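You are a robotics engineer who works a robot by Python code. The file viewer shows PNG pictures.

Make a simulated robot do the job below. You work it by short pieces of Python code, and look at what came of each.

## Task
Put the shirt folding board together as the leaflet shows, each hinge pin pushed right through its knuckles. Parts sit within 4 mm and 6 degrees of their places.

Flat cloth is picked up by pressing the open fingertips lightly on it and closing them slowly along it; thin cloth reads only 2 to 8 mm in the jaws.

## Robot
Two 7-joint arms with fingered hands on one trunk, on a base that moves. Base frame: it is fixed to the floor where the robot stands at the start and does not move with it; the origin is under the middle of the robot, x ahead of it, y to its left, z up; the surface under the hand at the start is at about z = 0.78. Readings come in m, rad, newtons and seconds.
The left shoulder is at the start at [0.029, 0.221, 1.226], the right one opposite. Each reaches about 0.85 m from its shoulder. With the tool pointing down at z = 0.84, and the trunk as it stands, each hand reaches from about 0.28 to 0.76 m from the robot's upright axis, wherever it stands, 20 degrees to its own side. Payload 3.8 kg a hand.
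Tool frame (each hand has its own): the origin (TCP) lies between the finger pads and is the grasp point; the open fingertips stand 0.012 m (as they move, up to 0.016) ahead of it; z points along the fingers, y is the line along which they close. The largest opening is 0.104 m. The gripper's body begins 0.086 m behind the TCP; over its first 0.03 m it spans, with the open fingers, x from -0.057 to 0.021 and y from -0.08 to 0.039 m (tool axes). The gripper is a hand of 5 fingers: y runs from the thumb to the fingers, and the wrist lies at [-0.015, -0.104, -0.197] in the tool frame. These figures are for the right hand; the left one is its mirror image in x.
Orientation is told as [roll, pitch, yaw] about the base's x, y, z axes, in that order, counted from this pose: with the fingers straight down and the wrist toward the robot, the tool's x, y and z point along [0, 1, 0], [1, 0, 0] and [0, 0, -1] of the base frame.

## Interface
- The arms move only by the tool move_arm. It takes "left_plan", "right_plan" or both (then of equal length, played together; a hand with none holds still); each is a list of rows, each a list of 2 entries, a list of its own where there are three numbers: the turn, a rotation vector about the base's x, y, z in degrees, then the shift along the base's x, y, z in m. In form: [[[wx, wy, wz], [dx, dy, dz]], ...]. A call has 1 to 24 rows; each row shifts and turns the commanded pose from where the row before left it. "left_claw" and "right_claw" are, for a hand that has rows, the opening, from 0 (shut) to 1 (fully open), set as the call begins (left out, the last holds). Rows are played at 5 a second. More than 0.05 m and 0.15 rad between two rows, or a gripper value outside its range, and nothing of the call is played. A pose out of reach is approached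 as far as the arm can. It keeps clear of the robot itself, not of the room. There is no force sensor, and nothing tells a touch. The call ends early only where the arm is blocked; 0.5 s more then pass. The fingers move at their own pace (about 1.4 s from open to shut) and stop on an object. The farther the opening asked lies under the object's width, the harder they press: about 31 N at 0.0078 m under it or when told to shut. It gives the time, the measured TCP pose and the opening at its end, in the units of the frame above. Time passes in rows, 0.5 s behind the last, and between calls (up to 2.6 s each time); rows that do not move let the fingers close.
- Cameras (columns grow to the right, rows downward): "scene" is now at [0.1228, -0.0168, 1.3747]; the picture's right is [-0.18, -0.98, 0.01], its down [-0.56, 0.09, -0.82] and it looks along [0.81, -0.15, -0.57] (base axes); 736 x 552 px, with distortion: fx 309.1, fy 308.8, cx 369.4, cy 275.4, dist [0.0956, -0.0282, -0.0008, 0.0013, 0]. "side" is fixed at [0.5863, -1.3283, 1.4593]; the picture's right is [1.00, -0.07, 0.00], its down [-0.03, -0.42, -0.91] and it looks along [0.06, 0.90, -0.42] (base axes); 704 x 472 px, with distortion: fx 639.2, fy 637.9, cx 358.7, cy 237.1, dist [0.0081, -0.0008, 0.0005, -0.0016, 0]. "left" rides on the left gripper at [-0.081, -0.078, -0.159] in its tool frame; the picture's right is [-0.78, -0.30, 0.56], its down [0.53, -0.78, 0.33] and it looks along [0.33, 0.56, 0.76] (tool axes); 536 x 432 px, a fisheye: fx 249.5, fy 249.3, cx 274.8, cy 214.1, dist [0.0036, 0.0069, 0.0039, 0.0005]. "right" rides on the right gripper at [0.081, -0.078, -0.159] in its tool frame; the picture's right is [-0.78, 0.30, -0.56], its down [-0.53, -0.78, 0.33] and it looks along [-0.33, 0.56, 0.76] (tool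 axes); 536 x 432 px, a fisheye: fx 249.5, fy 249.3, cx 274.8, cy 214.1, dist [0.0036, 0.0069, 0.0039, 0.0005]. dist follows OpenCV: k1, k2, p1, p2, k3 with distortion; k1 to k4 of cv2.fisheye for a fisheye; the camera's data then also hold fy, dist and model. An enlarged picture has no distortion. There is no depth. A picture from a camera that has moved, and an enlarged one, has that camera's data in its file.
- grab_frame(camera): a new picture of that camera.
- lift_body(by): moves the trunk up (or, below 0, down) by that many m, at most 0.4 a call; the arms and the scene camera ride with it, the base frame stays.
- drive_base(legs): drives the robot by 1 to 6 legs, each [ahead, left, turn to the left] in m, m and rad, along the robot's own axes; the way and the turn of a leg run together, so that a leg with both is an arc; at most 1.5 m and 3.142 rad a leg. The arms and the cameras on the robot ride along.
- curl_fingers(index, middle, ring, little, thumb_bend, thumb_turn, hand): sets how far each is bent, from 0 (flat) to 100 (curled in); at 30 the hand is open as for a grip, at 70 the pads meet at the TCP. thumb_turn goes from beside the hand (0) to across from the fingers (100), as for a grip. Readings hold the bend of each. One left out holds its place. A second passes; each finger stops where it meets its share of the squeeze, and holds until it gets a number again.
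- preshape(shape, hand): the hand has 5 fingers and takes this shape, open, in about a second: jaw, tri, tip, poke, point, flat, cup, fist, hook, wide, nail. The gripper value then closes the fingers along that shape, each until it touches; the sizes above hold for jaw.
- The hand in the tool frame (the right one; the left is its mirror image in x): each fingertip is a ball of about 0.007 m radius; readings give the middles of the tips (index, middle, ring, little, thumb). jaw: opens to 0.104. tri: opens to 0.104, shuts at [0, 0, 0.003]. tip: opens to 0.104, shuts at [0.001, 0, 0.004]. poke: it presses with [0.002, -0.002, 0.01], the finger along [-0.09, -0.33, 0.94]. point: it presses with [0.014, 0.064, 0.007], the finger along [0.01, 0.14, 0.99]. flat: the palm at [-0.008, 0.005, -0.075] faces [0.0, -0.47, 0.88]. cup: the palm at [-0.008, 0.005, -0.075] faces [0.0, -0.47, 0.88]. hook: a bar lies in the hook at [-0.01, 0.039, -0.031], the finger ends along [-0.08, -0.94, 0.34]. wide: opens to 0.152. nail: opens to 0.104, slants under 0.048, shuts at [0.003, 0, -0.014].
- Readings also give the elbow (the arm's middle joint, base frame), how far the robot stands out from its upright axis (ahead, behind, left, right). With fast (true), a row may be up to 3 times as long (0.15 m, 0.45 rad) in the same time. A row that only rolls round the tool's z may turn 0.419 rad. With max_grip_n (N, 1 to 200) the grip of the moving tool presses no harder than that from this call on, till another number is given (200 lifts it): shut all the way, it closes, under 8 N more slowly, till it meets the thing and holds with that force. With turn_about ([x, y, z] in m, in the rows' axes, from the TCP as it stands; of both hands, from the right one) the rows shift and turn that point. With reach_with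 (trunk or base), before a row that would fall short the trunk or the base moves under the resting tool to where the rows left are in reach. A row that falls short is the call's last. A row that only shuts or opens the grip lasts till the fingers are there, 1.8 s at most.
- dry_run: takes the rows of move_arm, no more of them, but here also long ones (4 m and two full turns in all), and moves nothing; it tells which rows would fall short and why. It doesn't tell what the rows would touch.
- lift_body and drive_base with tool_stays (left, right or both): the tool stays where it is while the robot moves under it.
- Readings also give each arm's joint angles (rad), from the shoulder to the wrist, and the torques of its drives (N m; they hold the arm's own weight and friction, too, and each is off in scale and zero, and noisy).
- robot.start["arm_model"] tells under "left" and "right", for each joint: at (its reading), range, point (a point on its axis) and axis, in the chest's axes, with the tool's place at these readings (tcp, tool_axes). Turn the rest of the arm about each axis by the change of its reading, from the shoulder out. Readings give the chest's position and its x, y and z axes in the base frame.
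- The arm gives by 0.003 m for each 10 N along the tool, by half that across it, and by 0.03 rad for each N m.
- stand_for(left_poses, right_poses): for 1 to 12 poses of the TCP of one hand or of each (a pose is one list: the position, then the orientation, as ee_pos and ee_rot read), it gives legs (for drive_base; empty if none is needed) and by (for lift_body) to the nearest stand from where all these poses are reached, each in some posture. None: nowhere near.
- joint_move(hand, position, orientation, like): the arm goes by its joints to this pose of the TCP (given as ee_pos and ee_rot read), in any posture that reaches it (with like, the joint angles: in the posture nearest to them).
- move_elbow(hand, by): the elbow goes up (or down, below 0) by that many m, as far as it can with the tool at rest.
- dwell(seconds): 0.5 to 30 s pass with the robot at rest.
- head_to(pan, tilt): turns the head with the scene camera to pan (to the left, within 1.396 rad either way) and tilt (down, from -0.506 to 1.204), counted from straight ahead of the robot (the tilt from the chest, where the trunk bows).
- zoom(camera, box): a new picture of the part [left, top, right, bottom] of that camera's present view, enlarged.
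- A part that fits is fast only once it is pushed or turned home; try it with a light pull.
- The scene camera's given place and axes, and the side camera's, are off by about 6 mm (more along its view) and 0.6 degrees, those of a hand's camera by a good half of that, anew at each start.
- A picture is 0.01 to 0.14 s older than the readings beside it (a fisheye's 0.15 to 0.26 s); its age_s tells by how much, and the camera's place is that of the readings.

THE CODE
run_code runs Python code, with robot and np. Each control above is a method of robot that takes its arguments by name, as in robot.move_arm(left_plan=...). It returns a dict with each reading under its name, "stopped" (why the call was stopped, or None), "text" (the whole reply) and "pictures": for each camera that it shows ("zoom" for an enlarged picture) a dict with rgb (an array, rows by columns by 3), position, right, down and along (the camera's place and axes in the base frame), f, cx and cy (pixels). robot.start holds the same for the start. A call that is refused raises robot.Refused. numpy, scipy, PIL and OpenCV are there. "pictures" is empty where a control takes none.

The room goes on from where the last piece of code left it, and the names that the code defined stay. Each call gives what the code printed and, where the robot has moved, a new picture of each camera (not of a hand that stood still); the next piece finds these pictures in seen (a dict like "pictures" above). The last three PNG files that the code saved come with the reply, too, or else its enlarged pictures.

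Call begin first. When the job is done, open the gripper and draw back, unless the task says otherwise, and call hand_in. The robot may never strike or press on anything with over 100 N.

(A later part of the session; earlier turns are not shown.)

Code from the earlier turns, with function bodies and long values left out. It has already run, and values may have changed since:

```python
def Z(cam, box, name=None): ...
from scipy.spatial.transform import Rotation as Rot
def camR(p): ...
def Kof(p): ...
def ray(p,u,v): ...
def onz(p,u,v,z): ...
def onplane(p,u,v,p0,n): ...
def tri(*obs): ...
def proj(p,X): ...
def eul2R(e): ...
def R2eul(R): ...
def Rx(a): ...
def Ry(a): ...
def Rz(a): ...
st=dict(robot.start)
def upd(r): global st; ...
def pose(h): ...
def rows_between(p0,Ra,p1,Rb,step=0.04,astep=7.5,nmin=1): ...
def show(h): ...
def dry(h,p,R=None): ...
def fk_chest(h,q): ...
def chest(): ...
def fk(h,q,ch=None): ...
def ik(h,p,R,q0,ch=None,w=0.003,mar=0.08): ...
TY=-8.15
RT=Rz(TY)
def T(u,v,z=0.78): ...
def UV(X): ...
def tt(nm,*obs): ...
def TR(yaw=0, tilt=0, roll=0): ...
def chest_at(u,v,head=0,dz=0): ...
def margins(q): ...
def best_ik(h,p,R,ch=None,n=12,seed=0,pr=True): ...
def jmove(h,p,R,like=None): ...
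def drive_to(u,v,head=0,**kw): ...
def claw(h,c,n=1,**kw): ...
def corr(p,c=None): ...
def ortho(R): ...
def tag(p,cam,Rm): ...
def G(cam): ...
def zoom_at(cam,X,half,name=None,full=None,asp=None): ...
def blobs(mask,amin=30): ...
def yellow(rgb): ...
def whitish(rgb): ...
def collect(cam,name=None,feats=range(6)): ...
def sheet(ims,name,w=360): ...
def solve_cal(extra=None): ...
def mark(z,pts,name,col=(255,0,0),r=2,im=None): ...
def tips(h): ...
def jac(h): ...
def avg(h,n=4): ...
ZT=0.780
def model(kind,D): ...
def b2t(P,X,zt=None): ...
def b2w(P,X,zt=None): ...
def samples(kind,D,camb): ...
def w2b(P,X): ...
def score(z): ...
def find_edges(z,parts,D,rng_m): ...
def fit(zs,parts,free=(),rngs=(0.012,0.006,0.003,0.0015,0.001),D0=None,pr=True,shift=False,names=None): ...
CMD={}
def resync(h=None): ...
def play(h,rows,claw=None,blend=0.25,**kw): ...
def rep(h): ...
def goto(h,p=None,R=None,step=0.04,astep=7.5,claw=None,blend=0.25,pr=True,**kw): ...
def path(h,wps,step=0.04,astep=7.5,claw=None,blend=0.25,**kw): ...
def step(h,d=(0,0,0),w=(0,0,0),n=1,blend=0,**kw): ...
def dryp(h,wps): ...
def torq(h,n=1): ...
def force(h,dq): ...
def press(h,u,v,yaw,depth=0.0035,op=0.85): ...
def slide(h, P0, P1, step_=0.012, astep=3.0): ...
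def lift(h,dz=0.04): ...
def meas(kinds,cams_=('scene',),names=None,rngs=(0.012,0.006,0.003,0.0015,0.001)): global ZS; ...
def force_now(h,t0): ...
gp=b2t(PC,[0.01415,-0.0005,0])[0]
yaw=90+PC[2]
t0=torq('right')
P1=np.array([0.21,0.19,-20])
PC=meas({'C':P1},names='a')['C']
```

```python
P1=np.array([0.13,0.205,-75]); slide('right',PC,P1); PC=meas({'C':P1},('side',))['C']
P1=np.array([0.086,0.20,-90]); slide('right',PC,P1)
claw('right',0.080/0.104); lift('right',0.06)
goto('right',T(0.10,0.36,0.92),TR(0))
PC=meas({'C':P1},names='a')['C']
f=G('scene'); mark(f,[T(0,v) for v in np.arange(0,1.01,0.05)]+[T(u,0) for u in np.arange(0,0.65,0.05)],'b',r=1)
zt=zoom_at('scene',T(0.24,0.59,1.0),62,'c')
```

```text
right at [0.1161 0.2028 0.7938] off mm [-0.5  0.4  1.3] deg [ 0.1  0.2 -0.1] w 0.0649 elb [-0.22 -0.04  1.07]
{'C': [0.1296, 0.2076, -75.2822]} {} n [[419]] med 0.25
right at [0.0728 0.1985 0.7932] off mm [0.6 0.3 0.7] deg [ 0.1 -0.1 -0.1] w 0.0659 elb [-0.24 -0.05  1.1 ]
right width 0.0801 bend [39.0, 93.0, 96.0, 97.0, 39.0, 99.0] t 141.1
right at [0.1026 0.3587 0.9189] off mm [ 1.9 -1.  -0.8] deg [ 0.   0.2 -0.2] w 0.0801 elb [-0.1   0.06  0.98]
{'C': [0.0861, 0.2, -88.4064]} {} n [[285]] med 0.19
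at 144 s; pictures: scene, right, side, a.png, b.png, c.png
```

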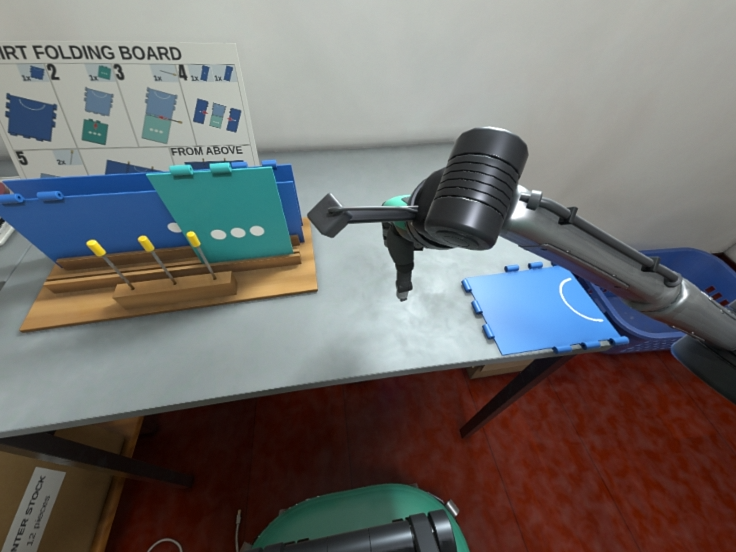

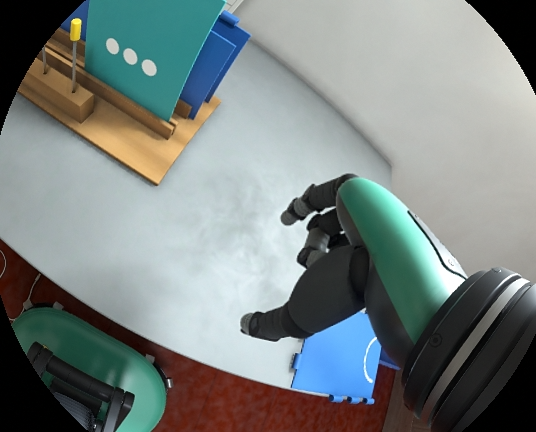

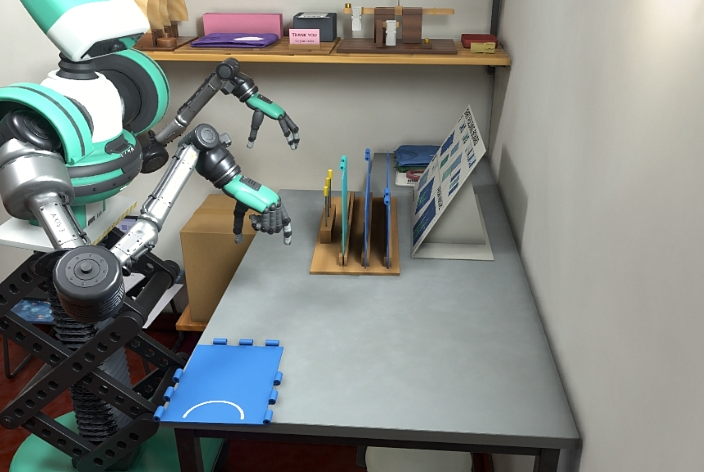

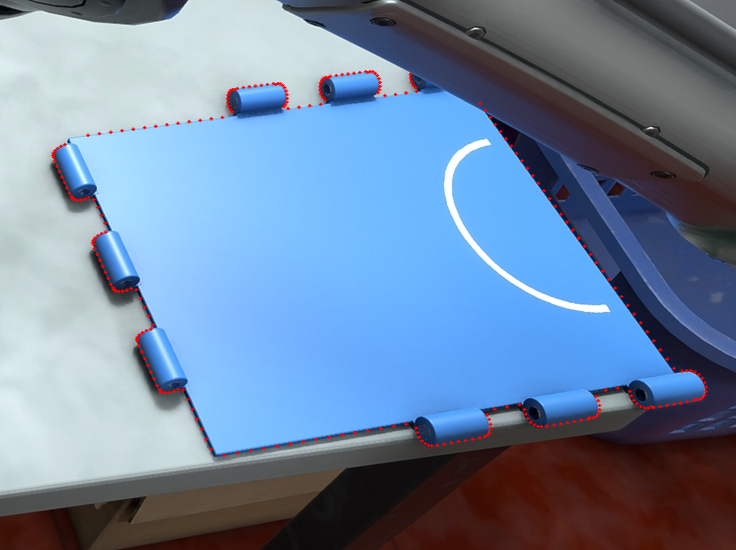

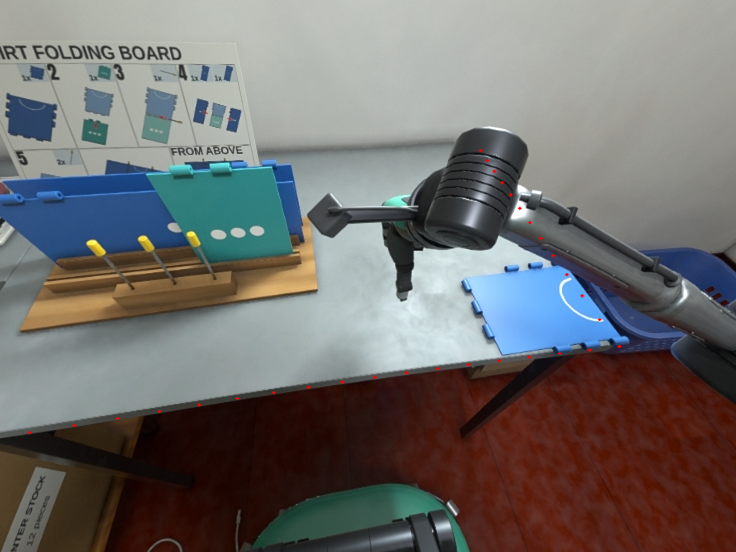

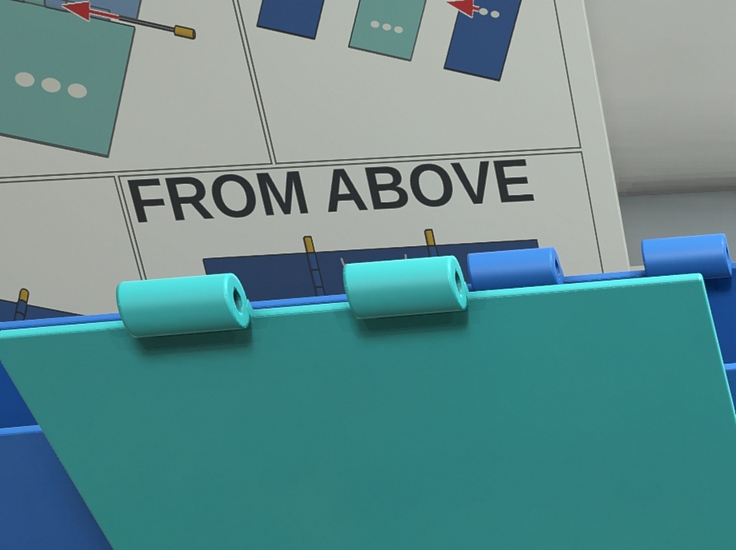

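```python
upd(robot.lift_body(by=0.10)); resync(); print(st['chest position'])
def GR(yaw,beta):
    # pinch along tool y; beta>0 leans the hand to its +x (camera) side so that tool z points toward -x
    R=TR(yaw); return Rot.from_rotvec(R[:,1]*np.radians(-beta)).as_matrix()@R
R=GR(92.9,30); print((RT.T@R).round(2))
dryp('right',[(T(0.19,0.60,1.08),GR(92.9,30)),(T(0.235,0.603,1.003),GR(92.9,30)),(T(0.235,0.603,1.05),GR(92.9,30)),(T(0.235,0.36,1.05),GR(92.9,30)),(T(0.10,0.33,1.0),GR(0,0)),(T(0.09,0.26,0.79),GR(0,-10))])
goto('right',T(0.10,0.45,1.09),GR(60,15))
goto('right',T(0.205,0.60,1.055),GR(92.9,30)); upd(robot.dwell(seconds=0.5))
za=zoom_at('right',T(0.235,0.603,1.0),70,'a')
zb=zoom_at('scene',T(0.235,0.603,1.0),62,'b')
zc=zoom_at('side',T(0.235,0.603,1.0),58,'c')
```

```text
[0.0646, -0.0217, 1.2427]
[[-0.86 -0.05  0.5 ]
 [-0.04  1.    0.03]
 [-0.5   0.   -0.87]]
every row is in reach
right at [0.1008 0.4494 1.091 ] off mm [ 0.6 -0.4  0.7] deg [ 0.2 -0.2  0.3] w 0.0801 elb [-0.07  0.13  1.09]
right at [0.2034 0.5985 1.0556] off mm [-1.2 -1.1  0.5] deg [ 0. -0. -0.] w 0.0801 elb [-0.04  0.23  1.11]
at 150 s; pictures: scene, right, left, side, a.png, b.png, c.png
```

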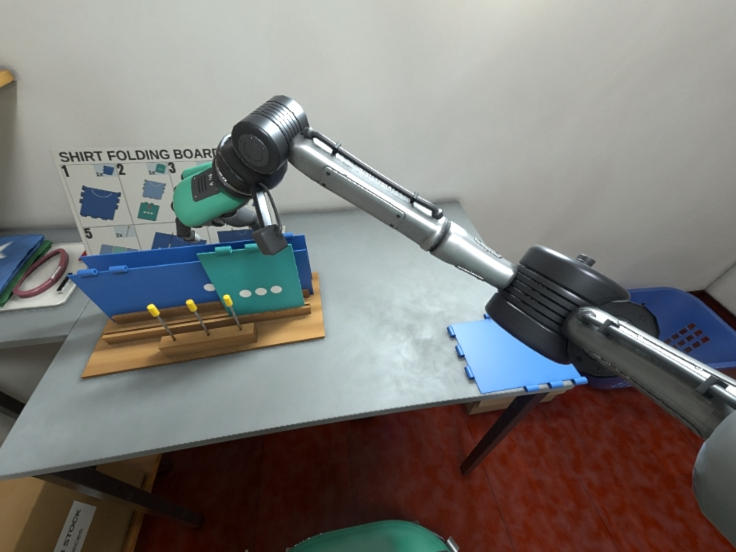

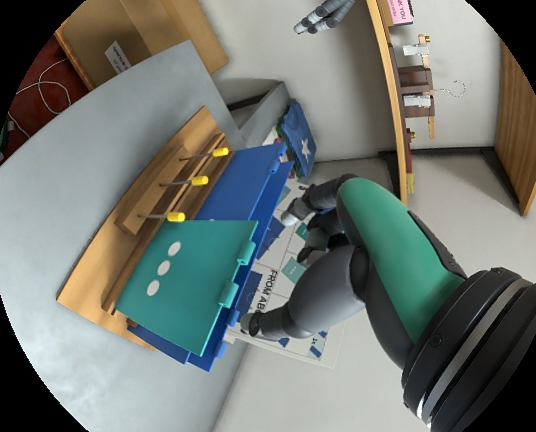

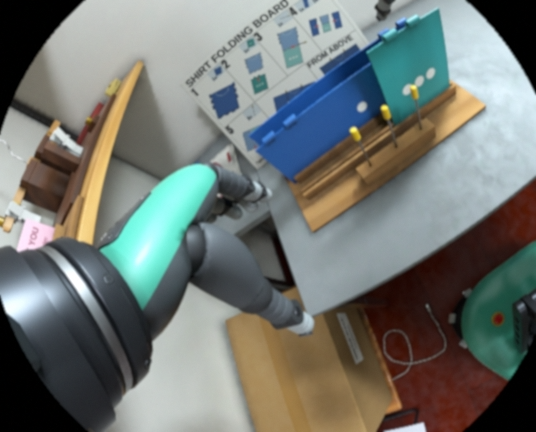

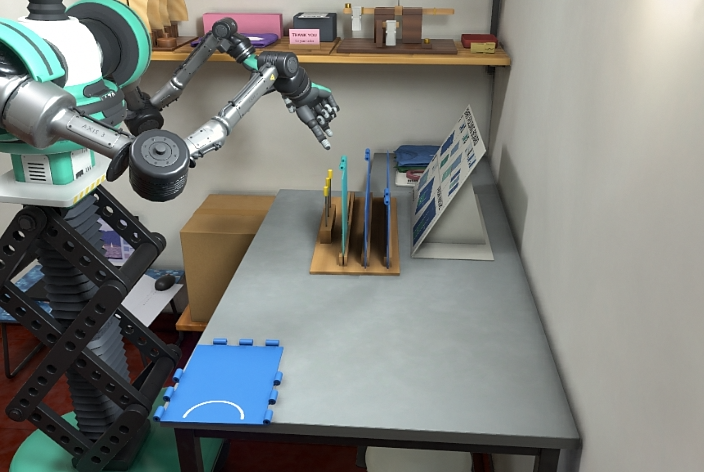

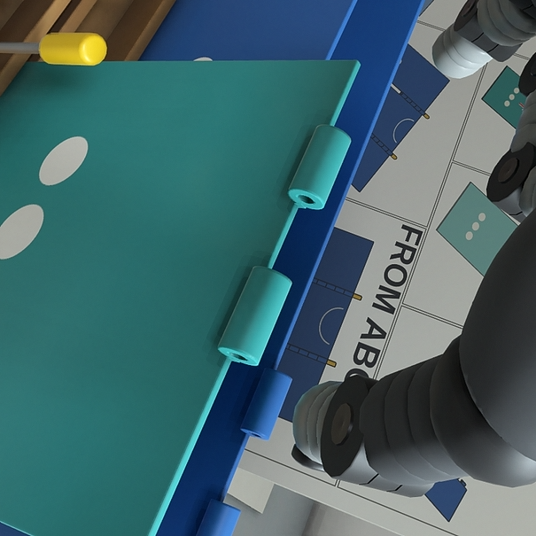

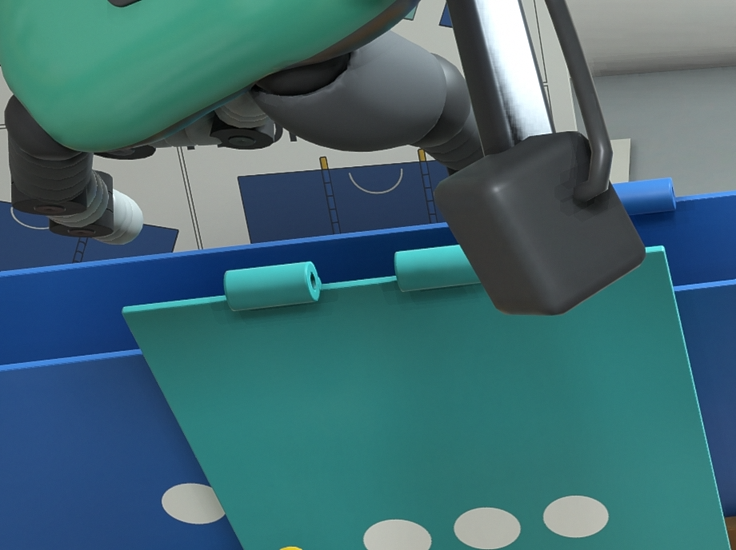

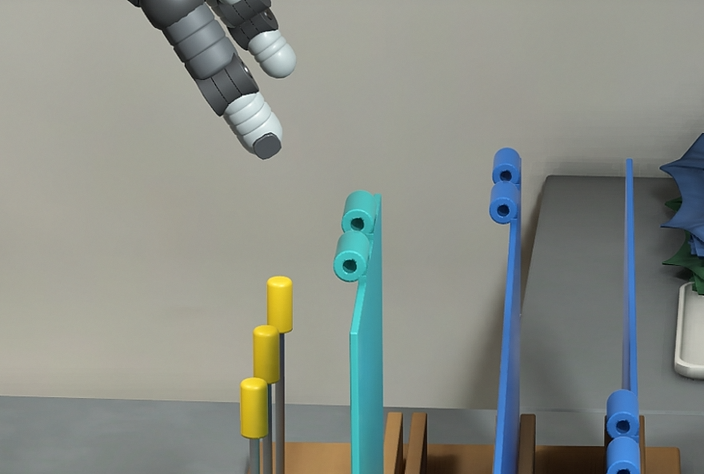

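```python
k1=tt('k1R',(za,306,200),(zb,314,282),(zc,357,224))
k2=tt('k2R',(za,238,356),(zc,349,265))
c1=tt('TL',(za,359,62),(zb,122,308))
c2=tt('TR',(zb,663,247),(zc,353,331))
ax=(c1-c2)/np.linalg.norm(c1-c2); print(ax@RT,(k1-k2)@RT,np.linalg.norm(c1-c2))
ax=Rz(TY+2.9)[:,1]
kc=(k1+k2)/2+ax*(0.0231/2); print(UV(kc))
R=GR(92.9,30); tgt=kc+np.array([0,0,0.001])-R[:,2]*0.0033
claw('right',0.085/0.104)
goto('right',tgt-R[:,2]*0.02,R,step=0.015); t0=torq('right')
goto('right',tgt,R,step=0.005); print(force_now('right',t0),st['right_fingertips'])
za=zoom_at('right',kc,90,'a')
zb=zoom_at('scene',kc,62,'b')
zc=zoom_at('side',kc,58,'c')
```

```text
k1R [0.2348 0.6161 0.9997] [0.0011, 0.001, 0.0001]
k2R [0.2364 0.5677 1.0002] [0.0001, 0.0001]
TL [0.2434 0.6768 0.9887] [0.0003, 0.0003]
TR [0.2428 0.5162 0.9938] [0.0, 0.0]
[ 0.0033  0.9995 -0.0312] [-0.0016  0.0484 -0.0006] 0.1607001626224336
[0.235  0.6034 0.9999]
right width 0.0842 bend [37.0, 93.0, 95.0, 96.0, 37.0, 99.0] t 150.9
right at [0.2237 0.6023 1.0205] off mm [ 0.2 -0.4 -0.5] deg [0.  0.  0.1] w 0.0844 elb [-0.04  0.23  1.1 ]
right at [0.2349 0.6037 1.004 ] off mm [1.1 0.3 0.1] deg [0.1 0.  0.1] w 0.0844 elb [-0.04  0.24  1.1 ]
[ 0.4  0.2 -0.4] [[-0.0001, 0.049, 0.0036], [-0.0082, -0.0039, -0.0479], [-0.0251, -0.0069, -0.0547], [-0.0353, -0.0079, -0.0621], [0.0001, -0.0498, 0.0026]]
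at 153 s; pictures: scene, right, side, a.png, b.png, c.png
```

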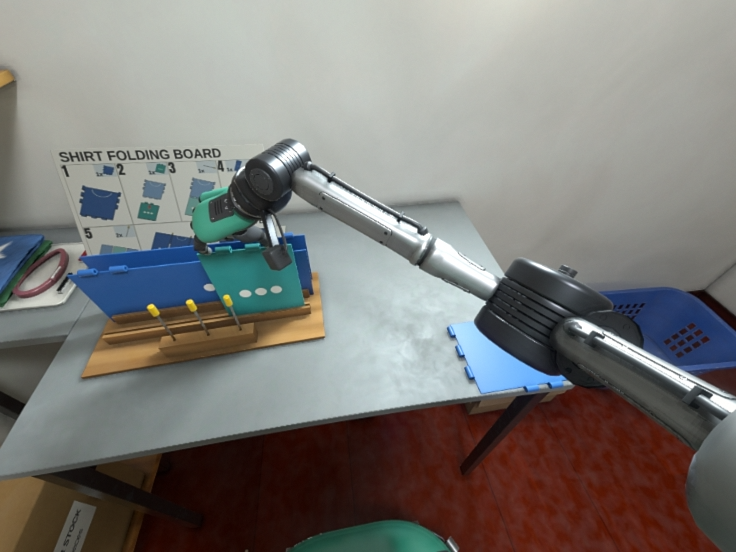

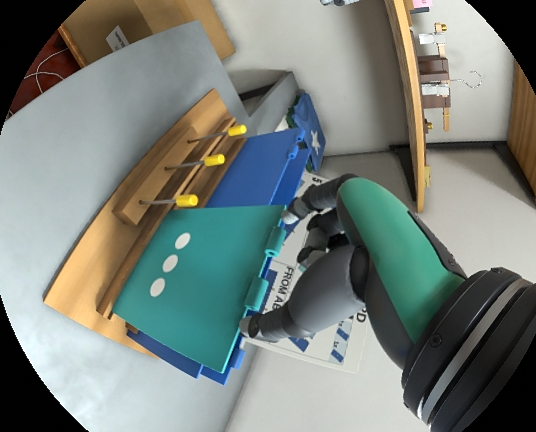

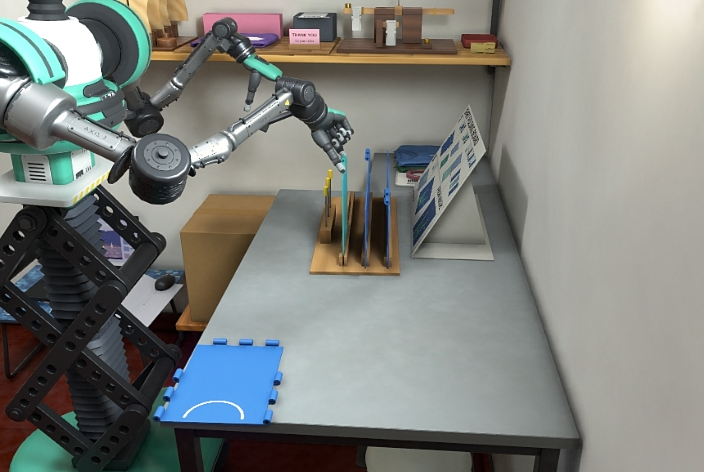

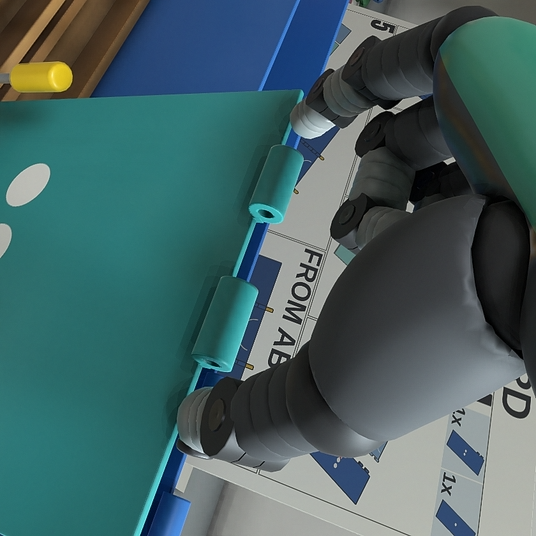

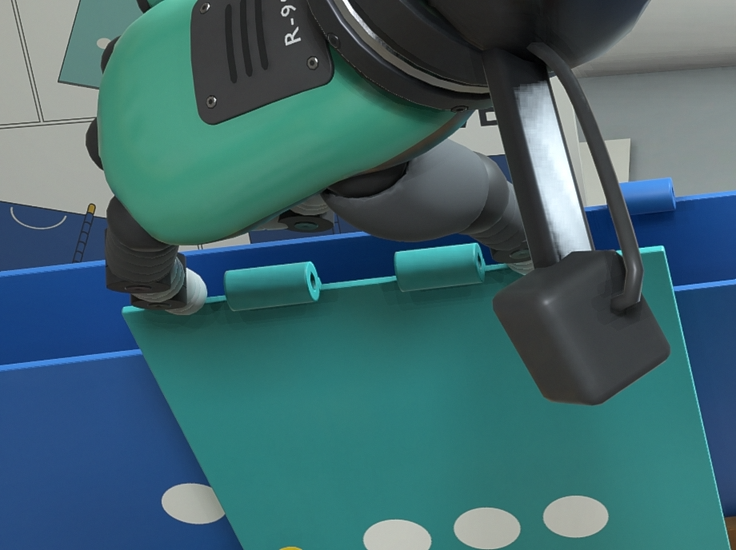

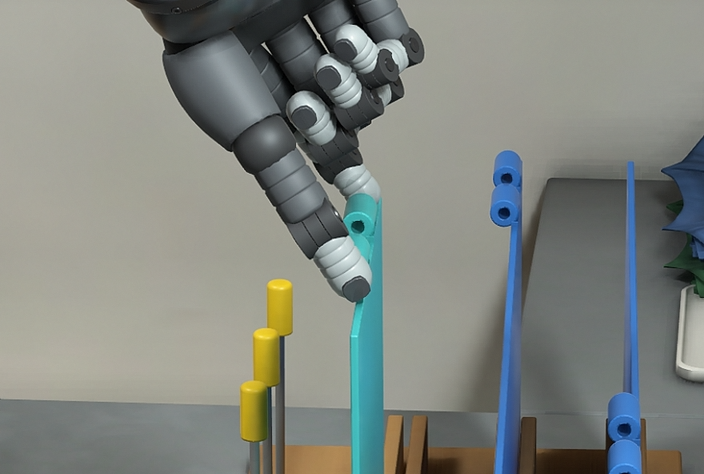

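```python
claw('right',0.0,max_grip_n=20); claw('right',0.0); print(st['right_fingertips'],force_now('right',t0))
step('right',(0,0,0.012),n=3); print(st['right_fingertips'],force_now('right',t0),st['right_gripper_width'])
zb=zoom_at('scene',T(0.235,0.6,0.92),85,'a')
upd(robot.dwell(seconds=1.5))
zb=zoom_at('scene',T(0.235,0.6,0.92),85,'b')
za=zoom_at('right',pose('right')[0],90,'c'); print(st['right_gripper_width'])
```

```text
right width 0.0652 bend [46.0, 96.0, 98.0, 99.0, 43.0, 100.0] t 154.5
right width 0.0643 bend [46.0, 99.0, 100.0, 100.0, 44.0, 100.0] t 154.9
[[0.0003, 0.0376, 0.0042], [-0.0079, -0.004, -0.0546], [-0.0255, -0.0074, -0.0625], [-0.0359, -0.0074, -0.068], [-0.0004, -0.0415, 0.0029]] [-0.2 -0.2 -1.5]
[[0.0003, 0.0376, 0.0042], [-0.008, -0.0029, -0.0579], [-0.024, -0.0043, -0.0652], [-0.0368, -0.0051, -0.07], [0.0012, -0.0405, 0.0035]] [-1.7 -0.9 -1.3] 0.0643
0.0643
at 157 s; pictures: scene, right, side, a.png, b.png, c.png
```

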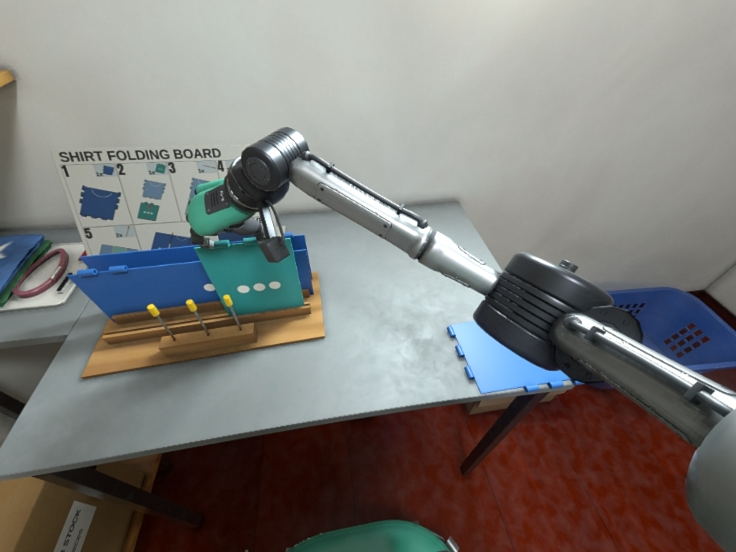

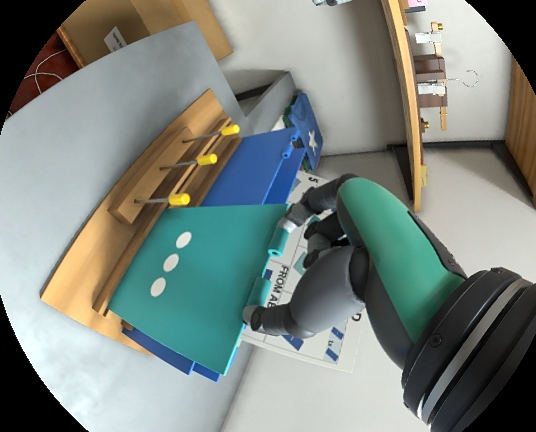

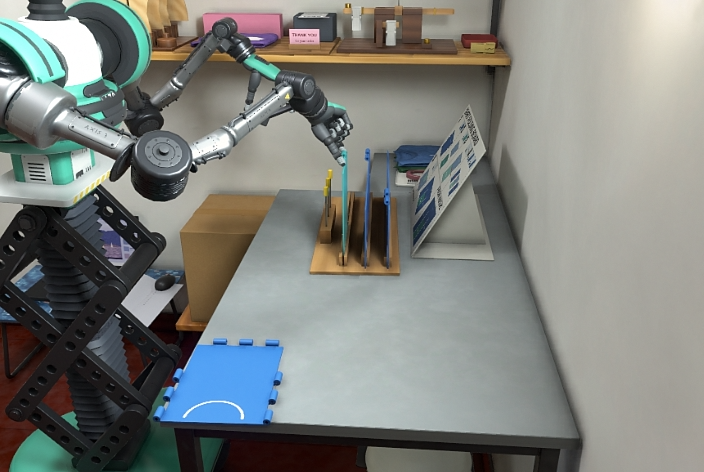

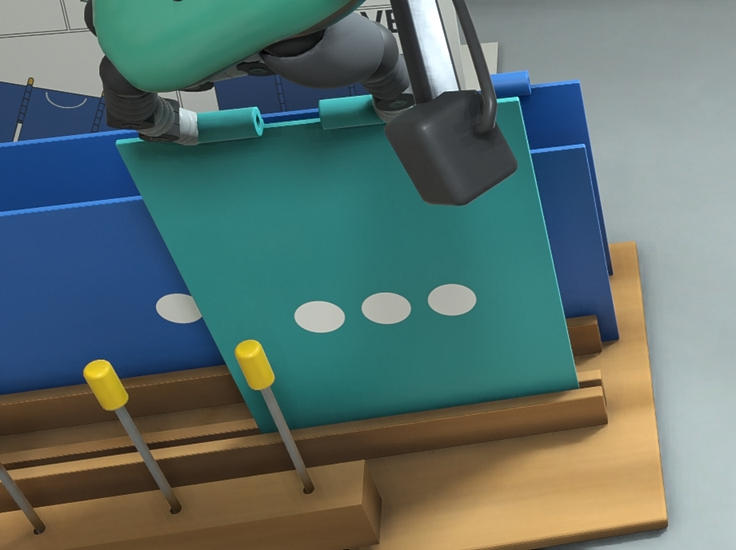

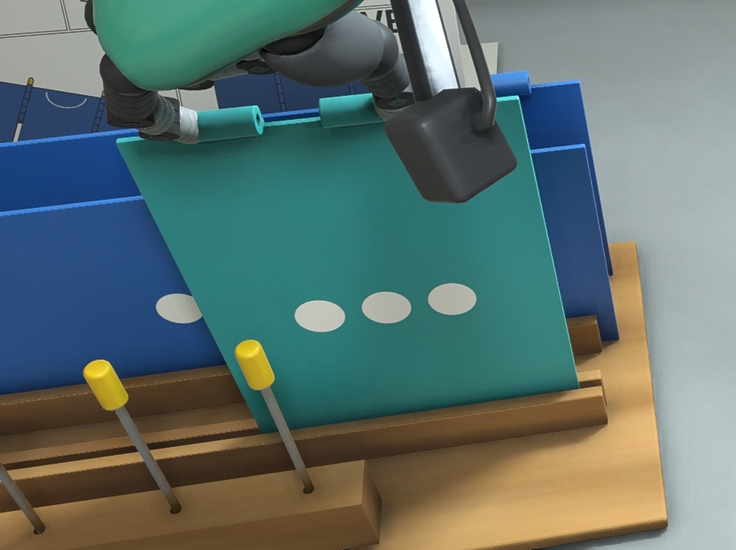

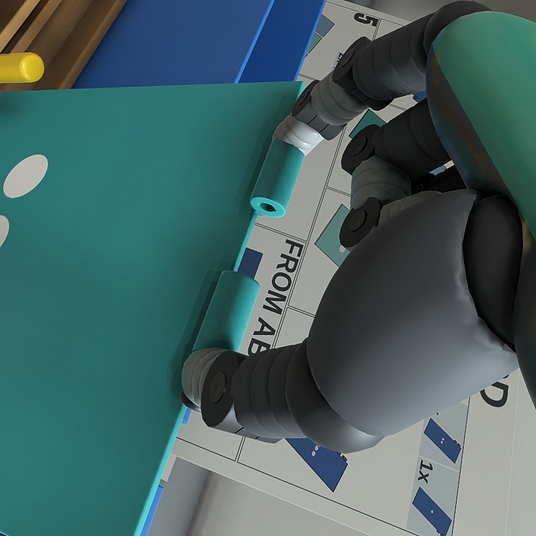

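```python
step('right',(0,0,0.035),n=5)
p,R=CMD['right']; goto('right',p-ax*0.26,R,step=0.02)
goto('right',T(0.096,0.34,1.03),GR(1.5,30),step=0.02,astep=4)
goto('right',T(0.096,0.34,0.99),GR(1.5,0),step=0.01,astep=3); upd(robot.dwell(seconds=0.5))
print(st['right_gripper_width'])
za=zoom_at('right',T(0.09,0.39,0.9),130,'a')
zb=zoom_at('scene',T(0.09,0.39,0.9),110,'b')
zc=zoom_at('side',T(0.09,0.39,0.9),110,'c')
```

```text
right at [0.247  0.3427 1.0519] off mm [ 0.1 -0.8  0.8] deg [ 0.2 -0.1  0. ] w 0.0642 elb [-0.1   0.08  1.11]
right at [0.0964 0.3409 1.0304] off mm [0.3 0.7 0.3] deg [-0.1 -0.1  0. ] w 0.0638 elb [-0.04  0.1   1.19]
right at [0.0963 0.3407 0.9913] off mm [0.2 0.5 1. ] deg [-0.3  0.   0.1] w 0.0635 elb [-0.12  0.01  1.18]
0.0634
at 170 s; pictures: scene, right, side, a.png, b.png, c.png
```

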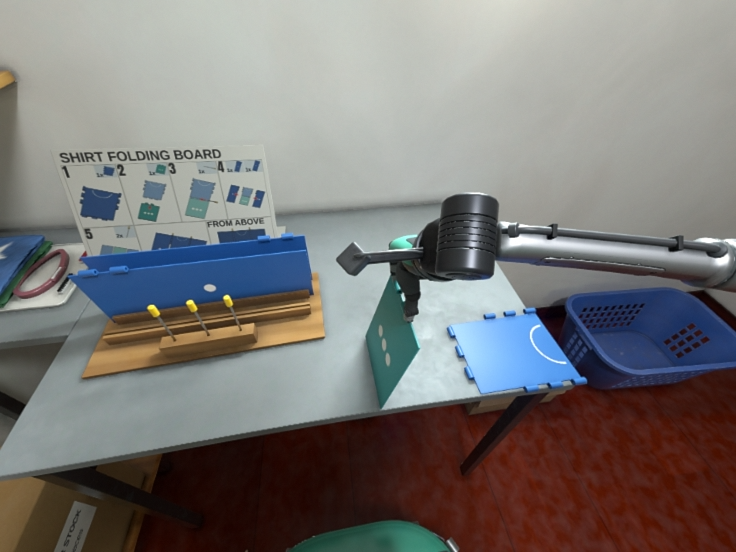

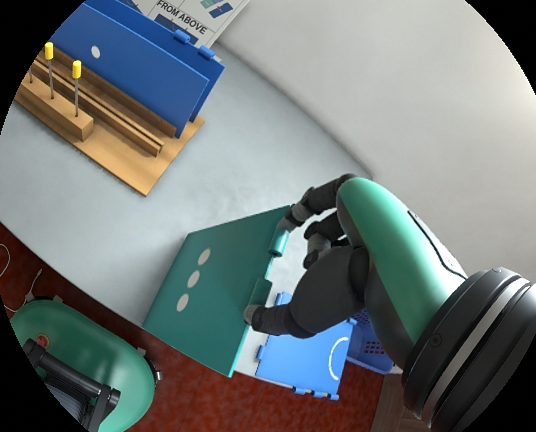

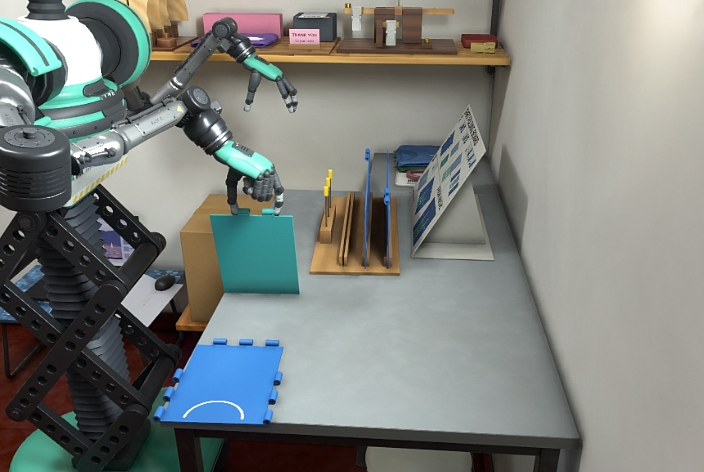

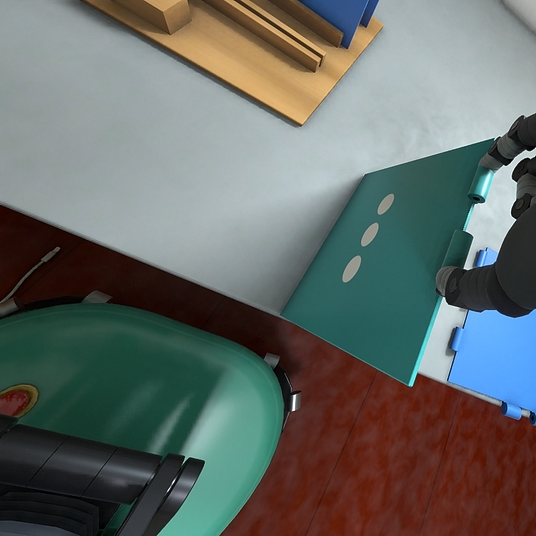

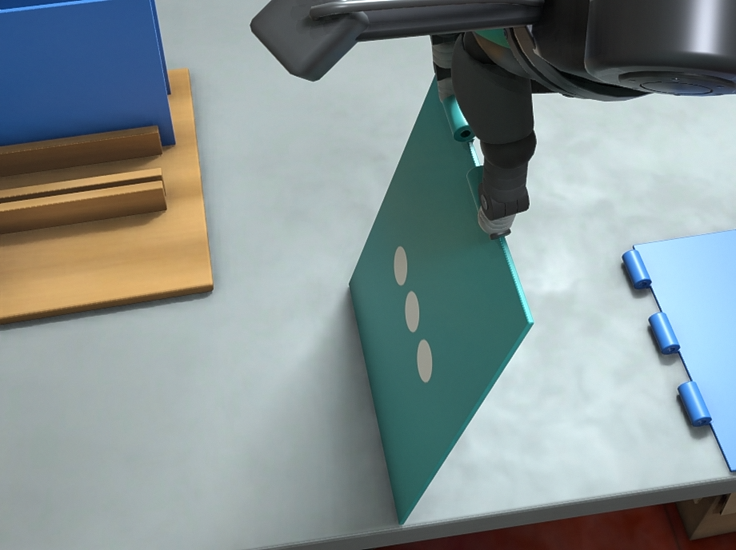

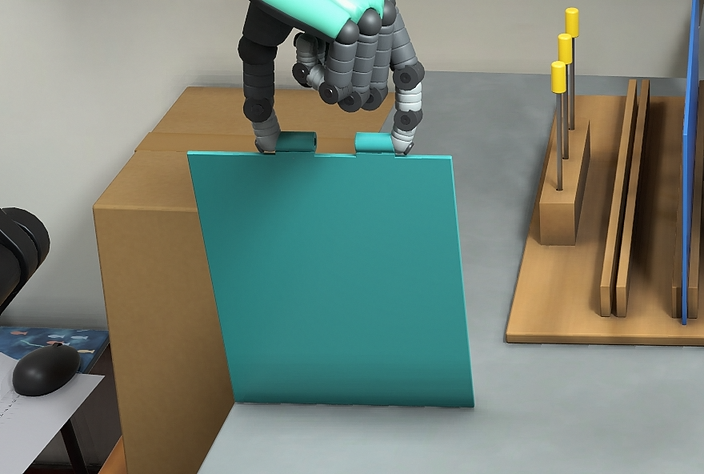

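```python
b1=tt('bot near',(za,280,316),(zb,401,525),(zc,234,402))
b2=tt('bot far',(za,365,175),(zb,350,285),(zc,474,406))
t1=tt('top near',(za,413,386),(zb,533,322),(zc,188,153))
print(UV(tips('right')[[0,4]]),force_now('right',t0))
```

```text
bot near [0.0062 0.3842 0.7797] [0.0005, 0.0008, 0.0008]
bot far [0.1637 0.3894 0.7806] [0.0004, 0.0001, 0.0004]
top near [0.0077 0.3353 0.9785] [0.0004, 0.0004, 0.0001]
[[0.1332 0.3417 0.9885]
 [0.0551 0.3391 0.988 ]] [-4.9  5.6  5.7]
at 170 s; pictures: none, as the robot has not moved
```

```python
def arc(th,vb,Lk=0.2101,dz=0.0055): 
    t=np.radians(th); return vb-Lk*np.sin(t)+0.006*np.cos(t), ZT+Lk*np.cos(t)+0.006*np.sin(t)+dz
R=CMD['right'][1]; u0=UV(CMD['right'][0])[0]
wp=[(T(u0,*arc(th,vb)),R) for th,vb in [(18,0.385),(22,0.386),(26,0.388),(30,0.392),(34,0.398),(38,0.405),(42,0.413),(46,0.421),(50,0.428)]]
path('right',wp,step=0.009,blend=0)
zb=zoom_at('scene',T(0.09,0.35,0.86),110,'b')
print(st['right_gripper_width'],UV(onz(zb,400,500,0.78)))
za=zoom_at('right',pose('right')[0],90,'a')
```

```text
right at [0.0975 0.2705 0.9241] off mm [ 1.5 -0.5 -1. ] deg [ 0.  -0.1  0. ] w 0.0628 elb [-0.18 -0.02  1.18]
0.0628 [-0.0009  0.3475  0.78  ]
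at 174 s; pictures: scene, right, side, b.png, a.png
```

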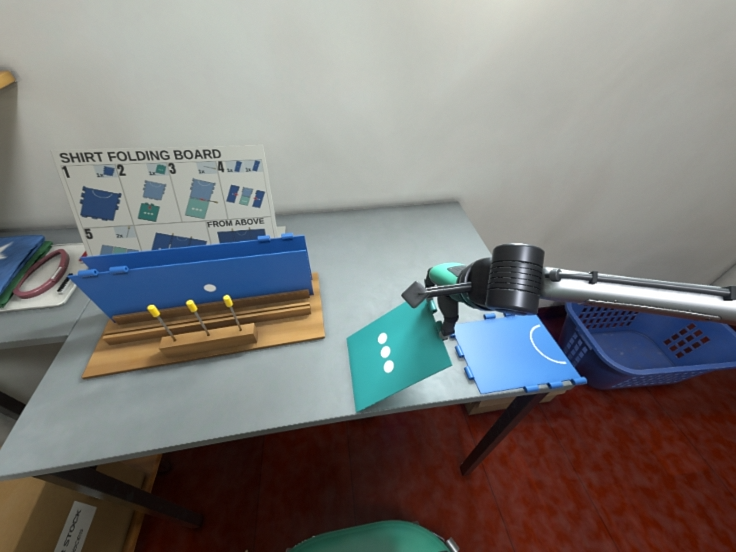

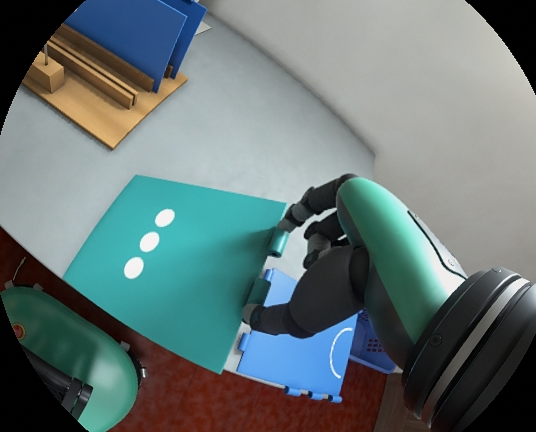

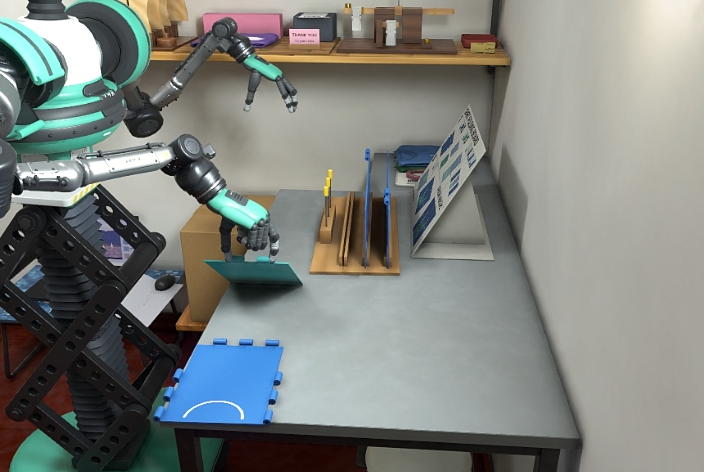

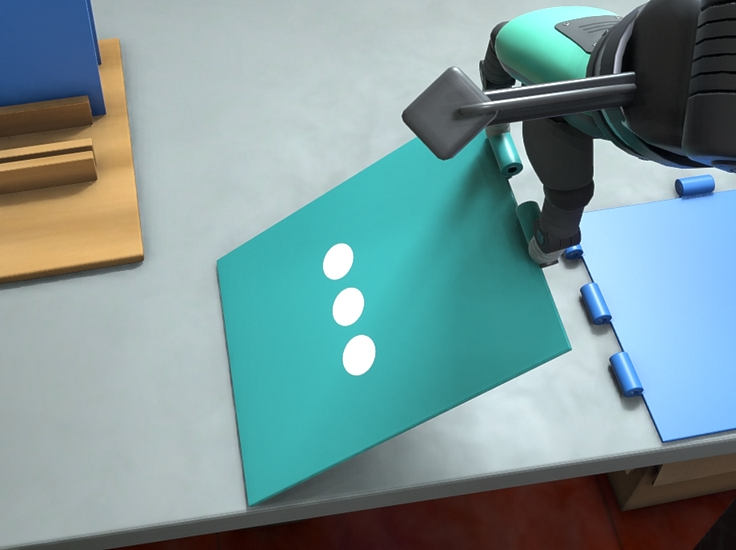

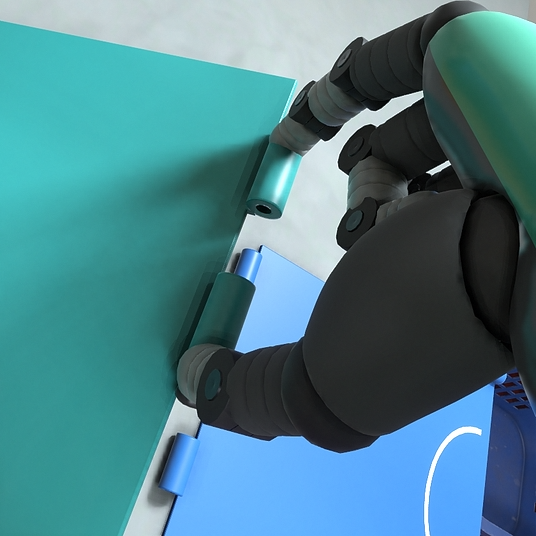

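```python
wp=[(T(u0,*arc(th,vb)),R) for th,vb in [(55,0.430),(60,0.432),(65,0.433),(70,0.434),(75,0.435),(80,0.435),(86,0.435)]]
path('right',wp,step=0.012,blend=0); t0=torq('right')
goto('right',T(u0,0.225,0.795),R,step=0.004,blend=0); print(force_now('right',t0))
goto('right',T(u0,0.225,0.7928),R,step=0.002,blend=0); print(force_now('right',t0))
PP=meas({'C':PC,'F':PC+[0,0.025,0]},names='a')
PP=meas(PP,('side',),names='b')
PP=meas(PP,('right',),names='c')
```

```text
right at [0.0965 0.2263 0.8061] off mm [ 0.4  0.4 -0. ] deg [-0.1 -0.1  0. ] w 0.0619 elb [-0.19 -0.02  1.15]
right at [0.0971 0.2258 0.7951] off mm [1.  0.8 0.1] deg [-0.1 -0.   0. ] w 0.062 elb [-0.19 -0.01  1.15]
[-0.5 -0.2  0.5]
right at [0.0981 0.2259 0.7945] off mm [2.  0.9 1.7] deg [-0.1 -0.1  0. ] w 0.062 elb [-0.19 -0.02  1.15]
[-1.2 -0.4  1.6]
{'C': [0.087, 0.2001, -88.5233], 'F': [0.088, 0.2273, -88.3261]} {} n [[243, 189]] med 0.37
{'C': [0.086, 0.1999, -88.3909], 'F': [0.0856, 0.2329, -88.7968]} {} n [[331, 175]] med 0.2
{'C': [0.085, 0.2024, -88.6906], 'F': [0.0839, 0.2252, -88.8786]} {} n [[218, 208]] med 0.62
at 179 s; pictures: scene, right, side, a.png, b.png, c.png
```

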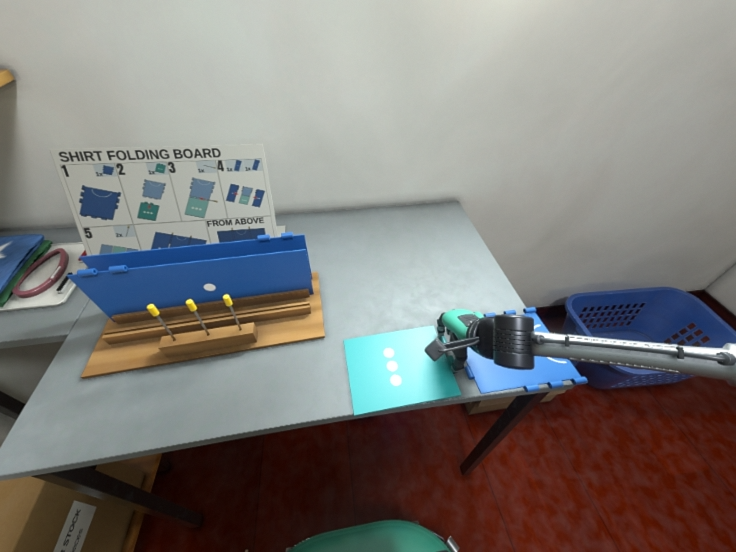

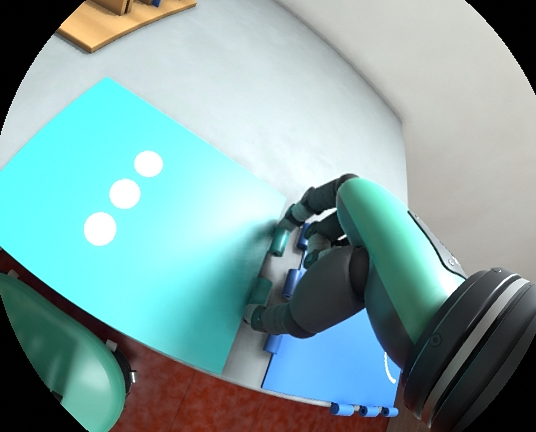

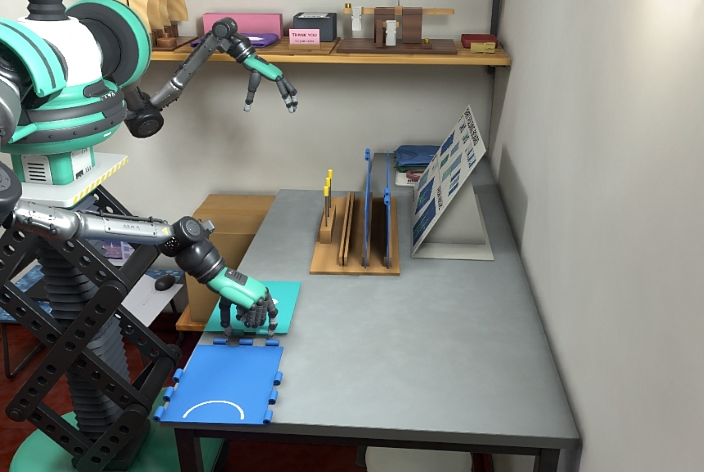

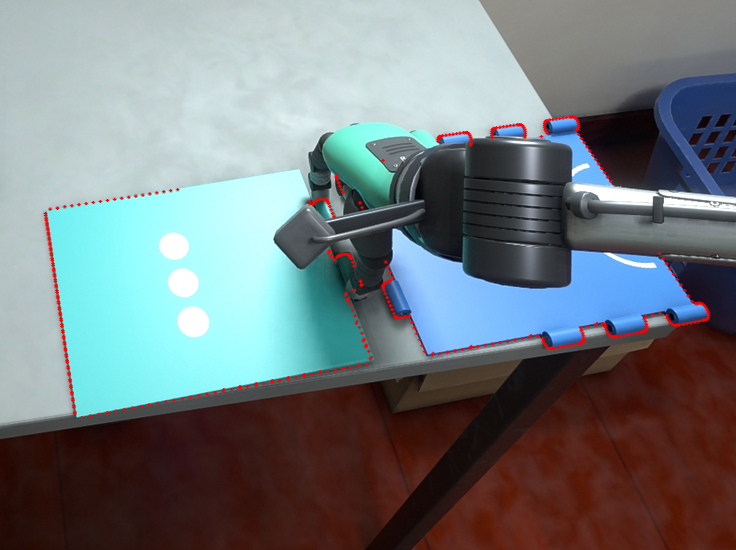

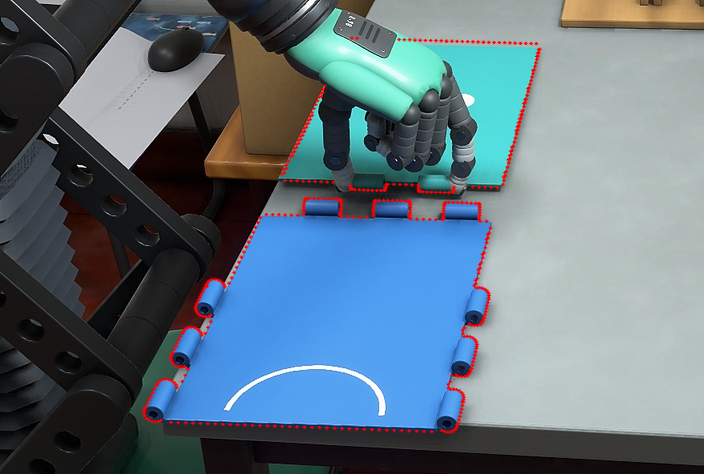

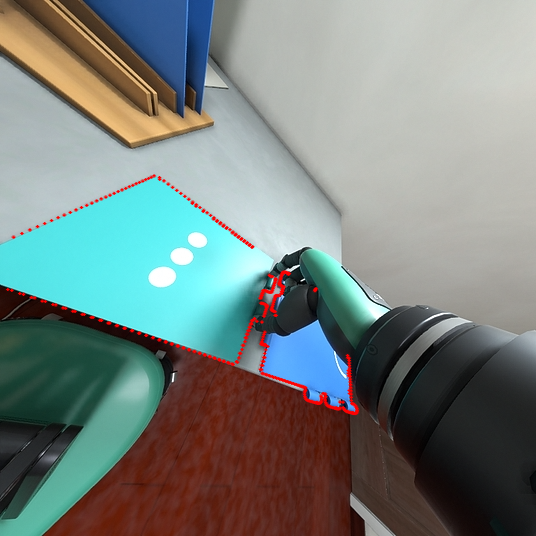

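```python
step('right',(0,0,-0.001)); print(force_now('right',t0)); rep('right')
claw('right',0.080/0.104); lift('right',0.05)
goto('right',T(0.24,0.12,0.90),TR(60))
upd(robot.head_to(pan=-0.4,tilt=0.95)); upd(robot.dwell(seconds=0.5))
PP=meas({'C':PC,'F':PC+[0,0.026,0]},names='a')
PP,DD=fit(ZS,PP,free=('Lf',))
PP=meas(PP,('side',),names='b'); fit(ZS,PP,free=('Lf',))
z=zoom_at('right',T(0.087,0.213,0.785),60,'c'); fit([z],PP)
```

```text
[-1.3 -0.4  1.7]
right at [0.0964 0.2263 0.7932] off mm [0.3 1.3 1.4] deg [-0.1 -0.1  0. ] w 0.062 elb [-0.19 -0.02  1.14]
right width 0.081 bend [38.0, 94.0, 96.0, 98.0, 39.0, 99.0] t 180.6
right at [0.2419 0.1219 0.899 ] off mm [ 1.4  1.4 -0.7] deg [ 0.1  0.  -0.1] w 0.081 elb [-0.12  0.01  1.18]
{'C': [0.0872, 0.1998, -88.4955], 'F': [0.087, 0.2276, -88.4564]} {} n [[321, 190]] med 0.19
{'C': [0.0872, 0.1998, -88.4966], 'F': [0.0871, 0.2273, -88.436]} {'Lf': np.float64(204.43)} n [[321, 201]] med 0.18
{'C': [0.086, 0.1997, -88.381], 'F': [0.0867, 0.2269, -88.3276]} {} n [[328, 176]] med 0.18
{'C': [0.086, 0.1997, -88.3812], 'F': [0.0866, 0.2273, -88.3591]} {'Lf': np.float64(202.4)} n [[329, 169]] med 0.15
{'C': [0.0845, 0.2, -88.5921], 'F': [0.0851, 0.2273, -88.7453]} {} n [[106, 86]] med 0.15
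at 186 s; pictures: scene, right, side, a.png, b.png, c.png
```

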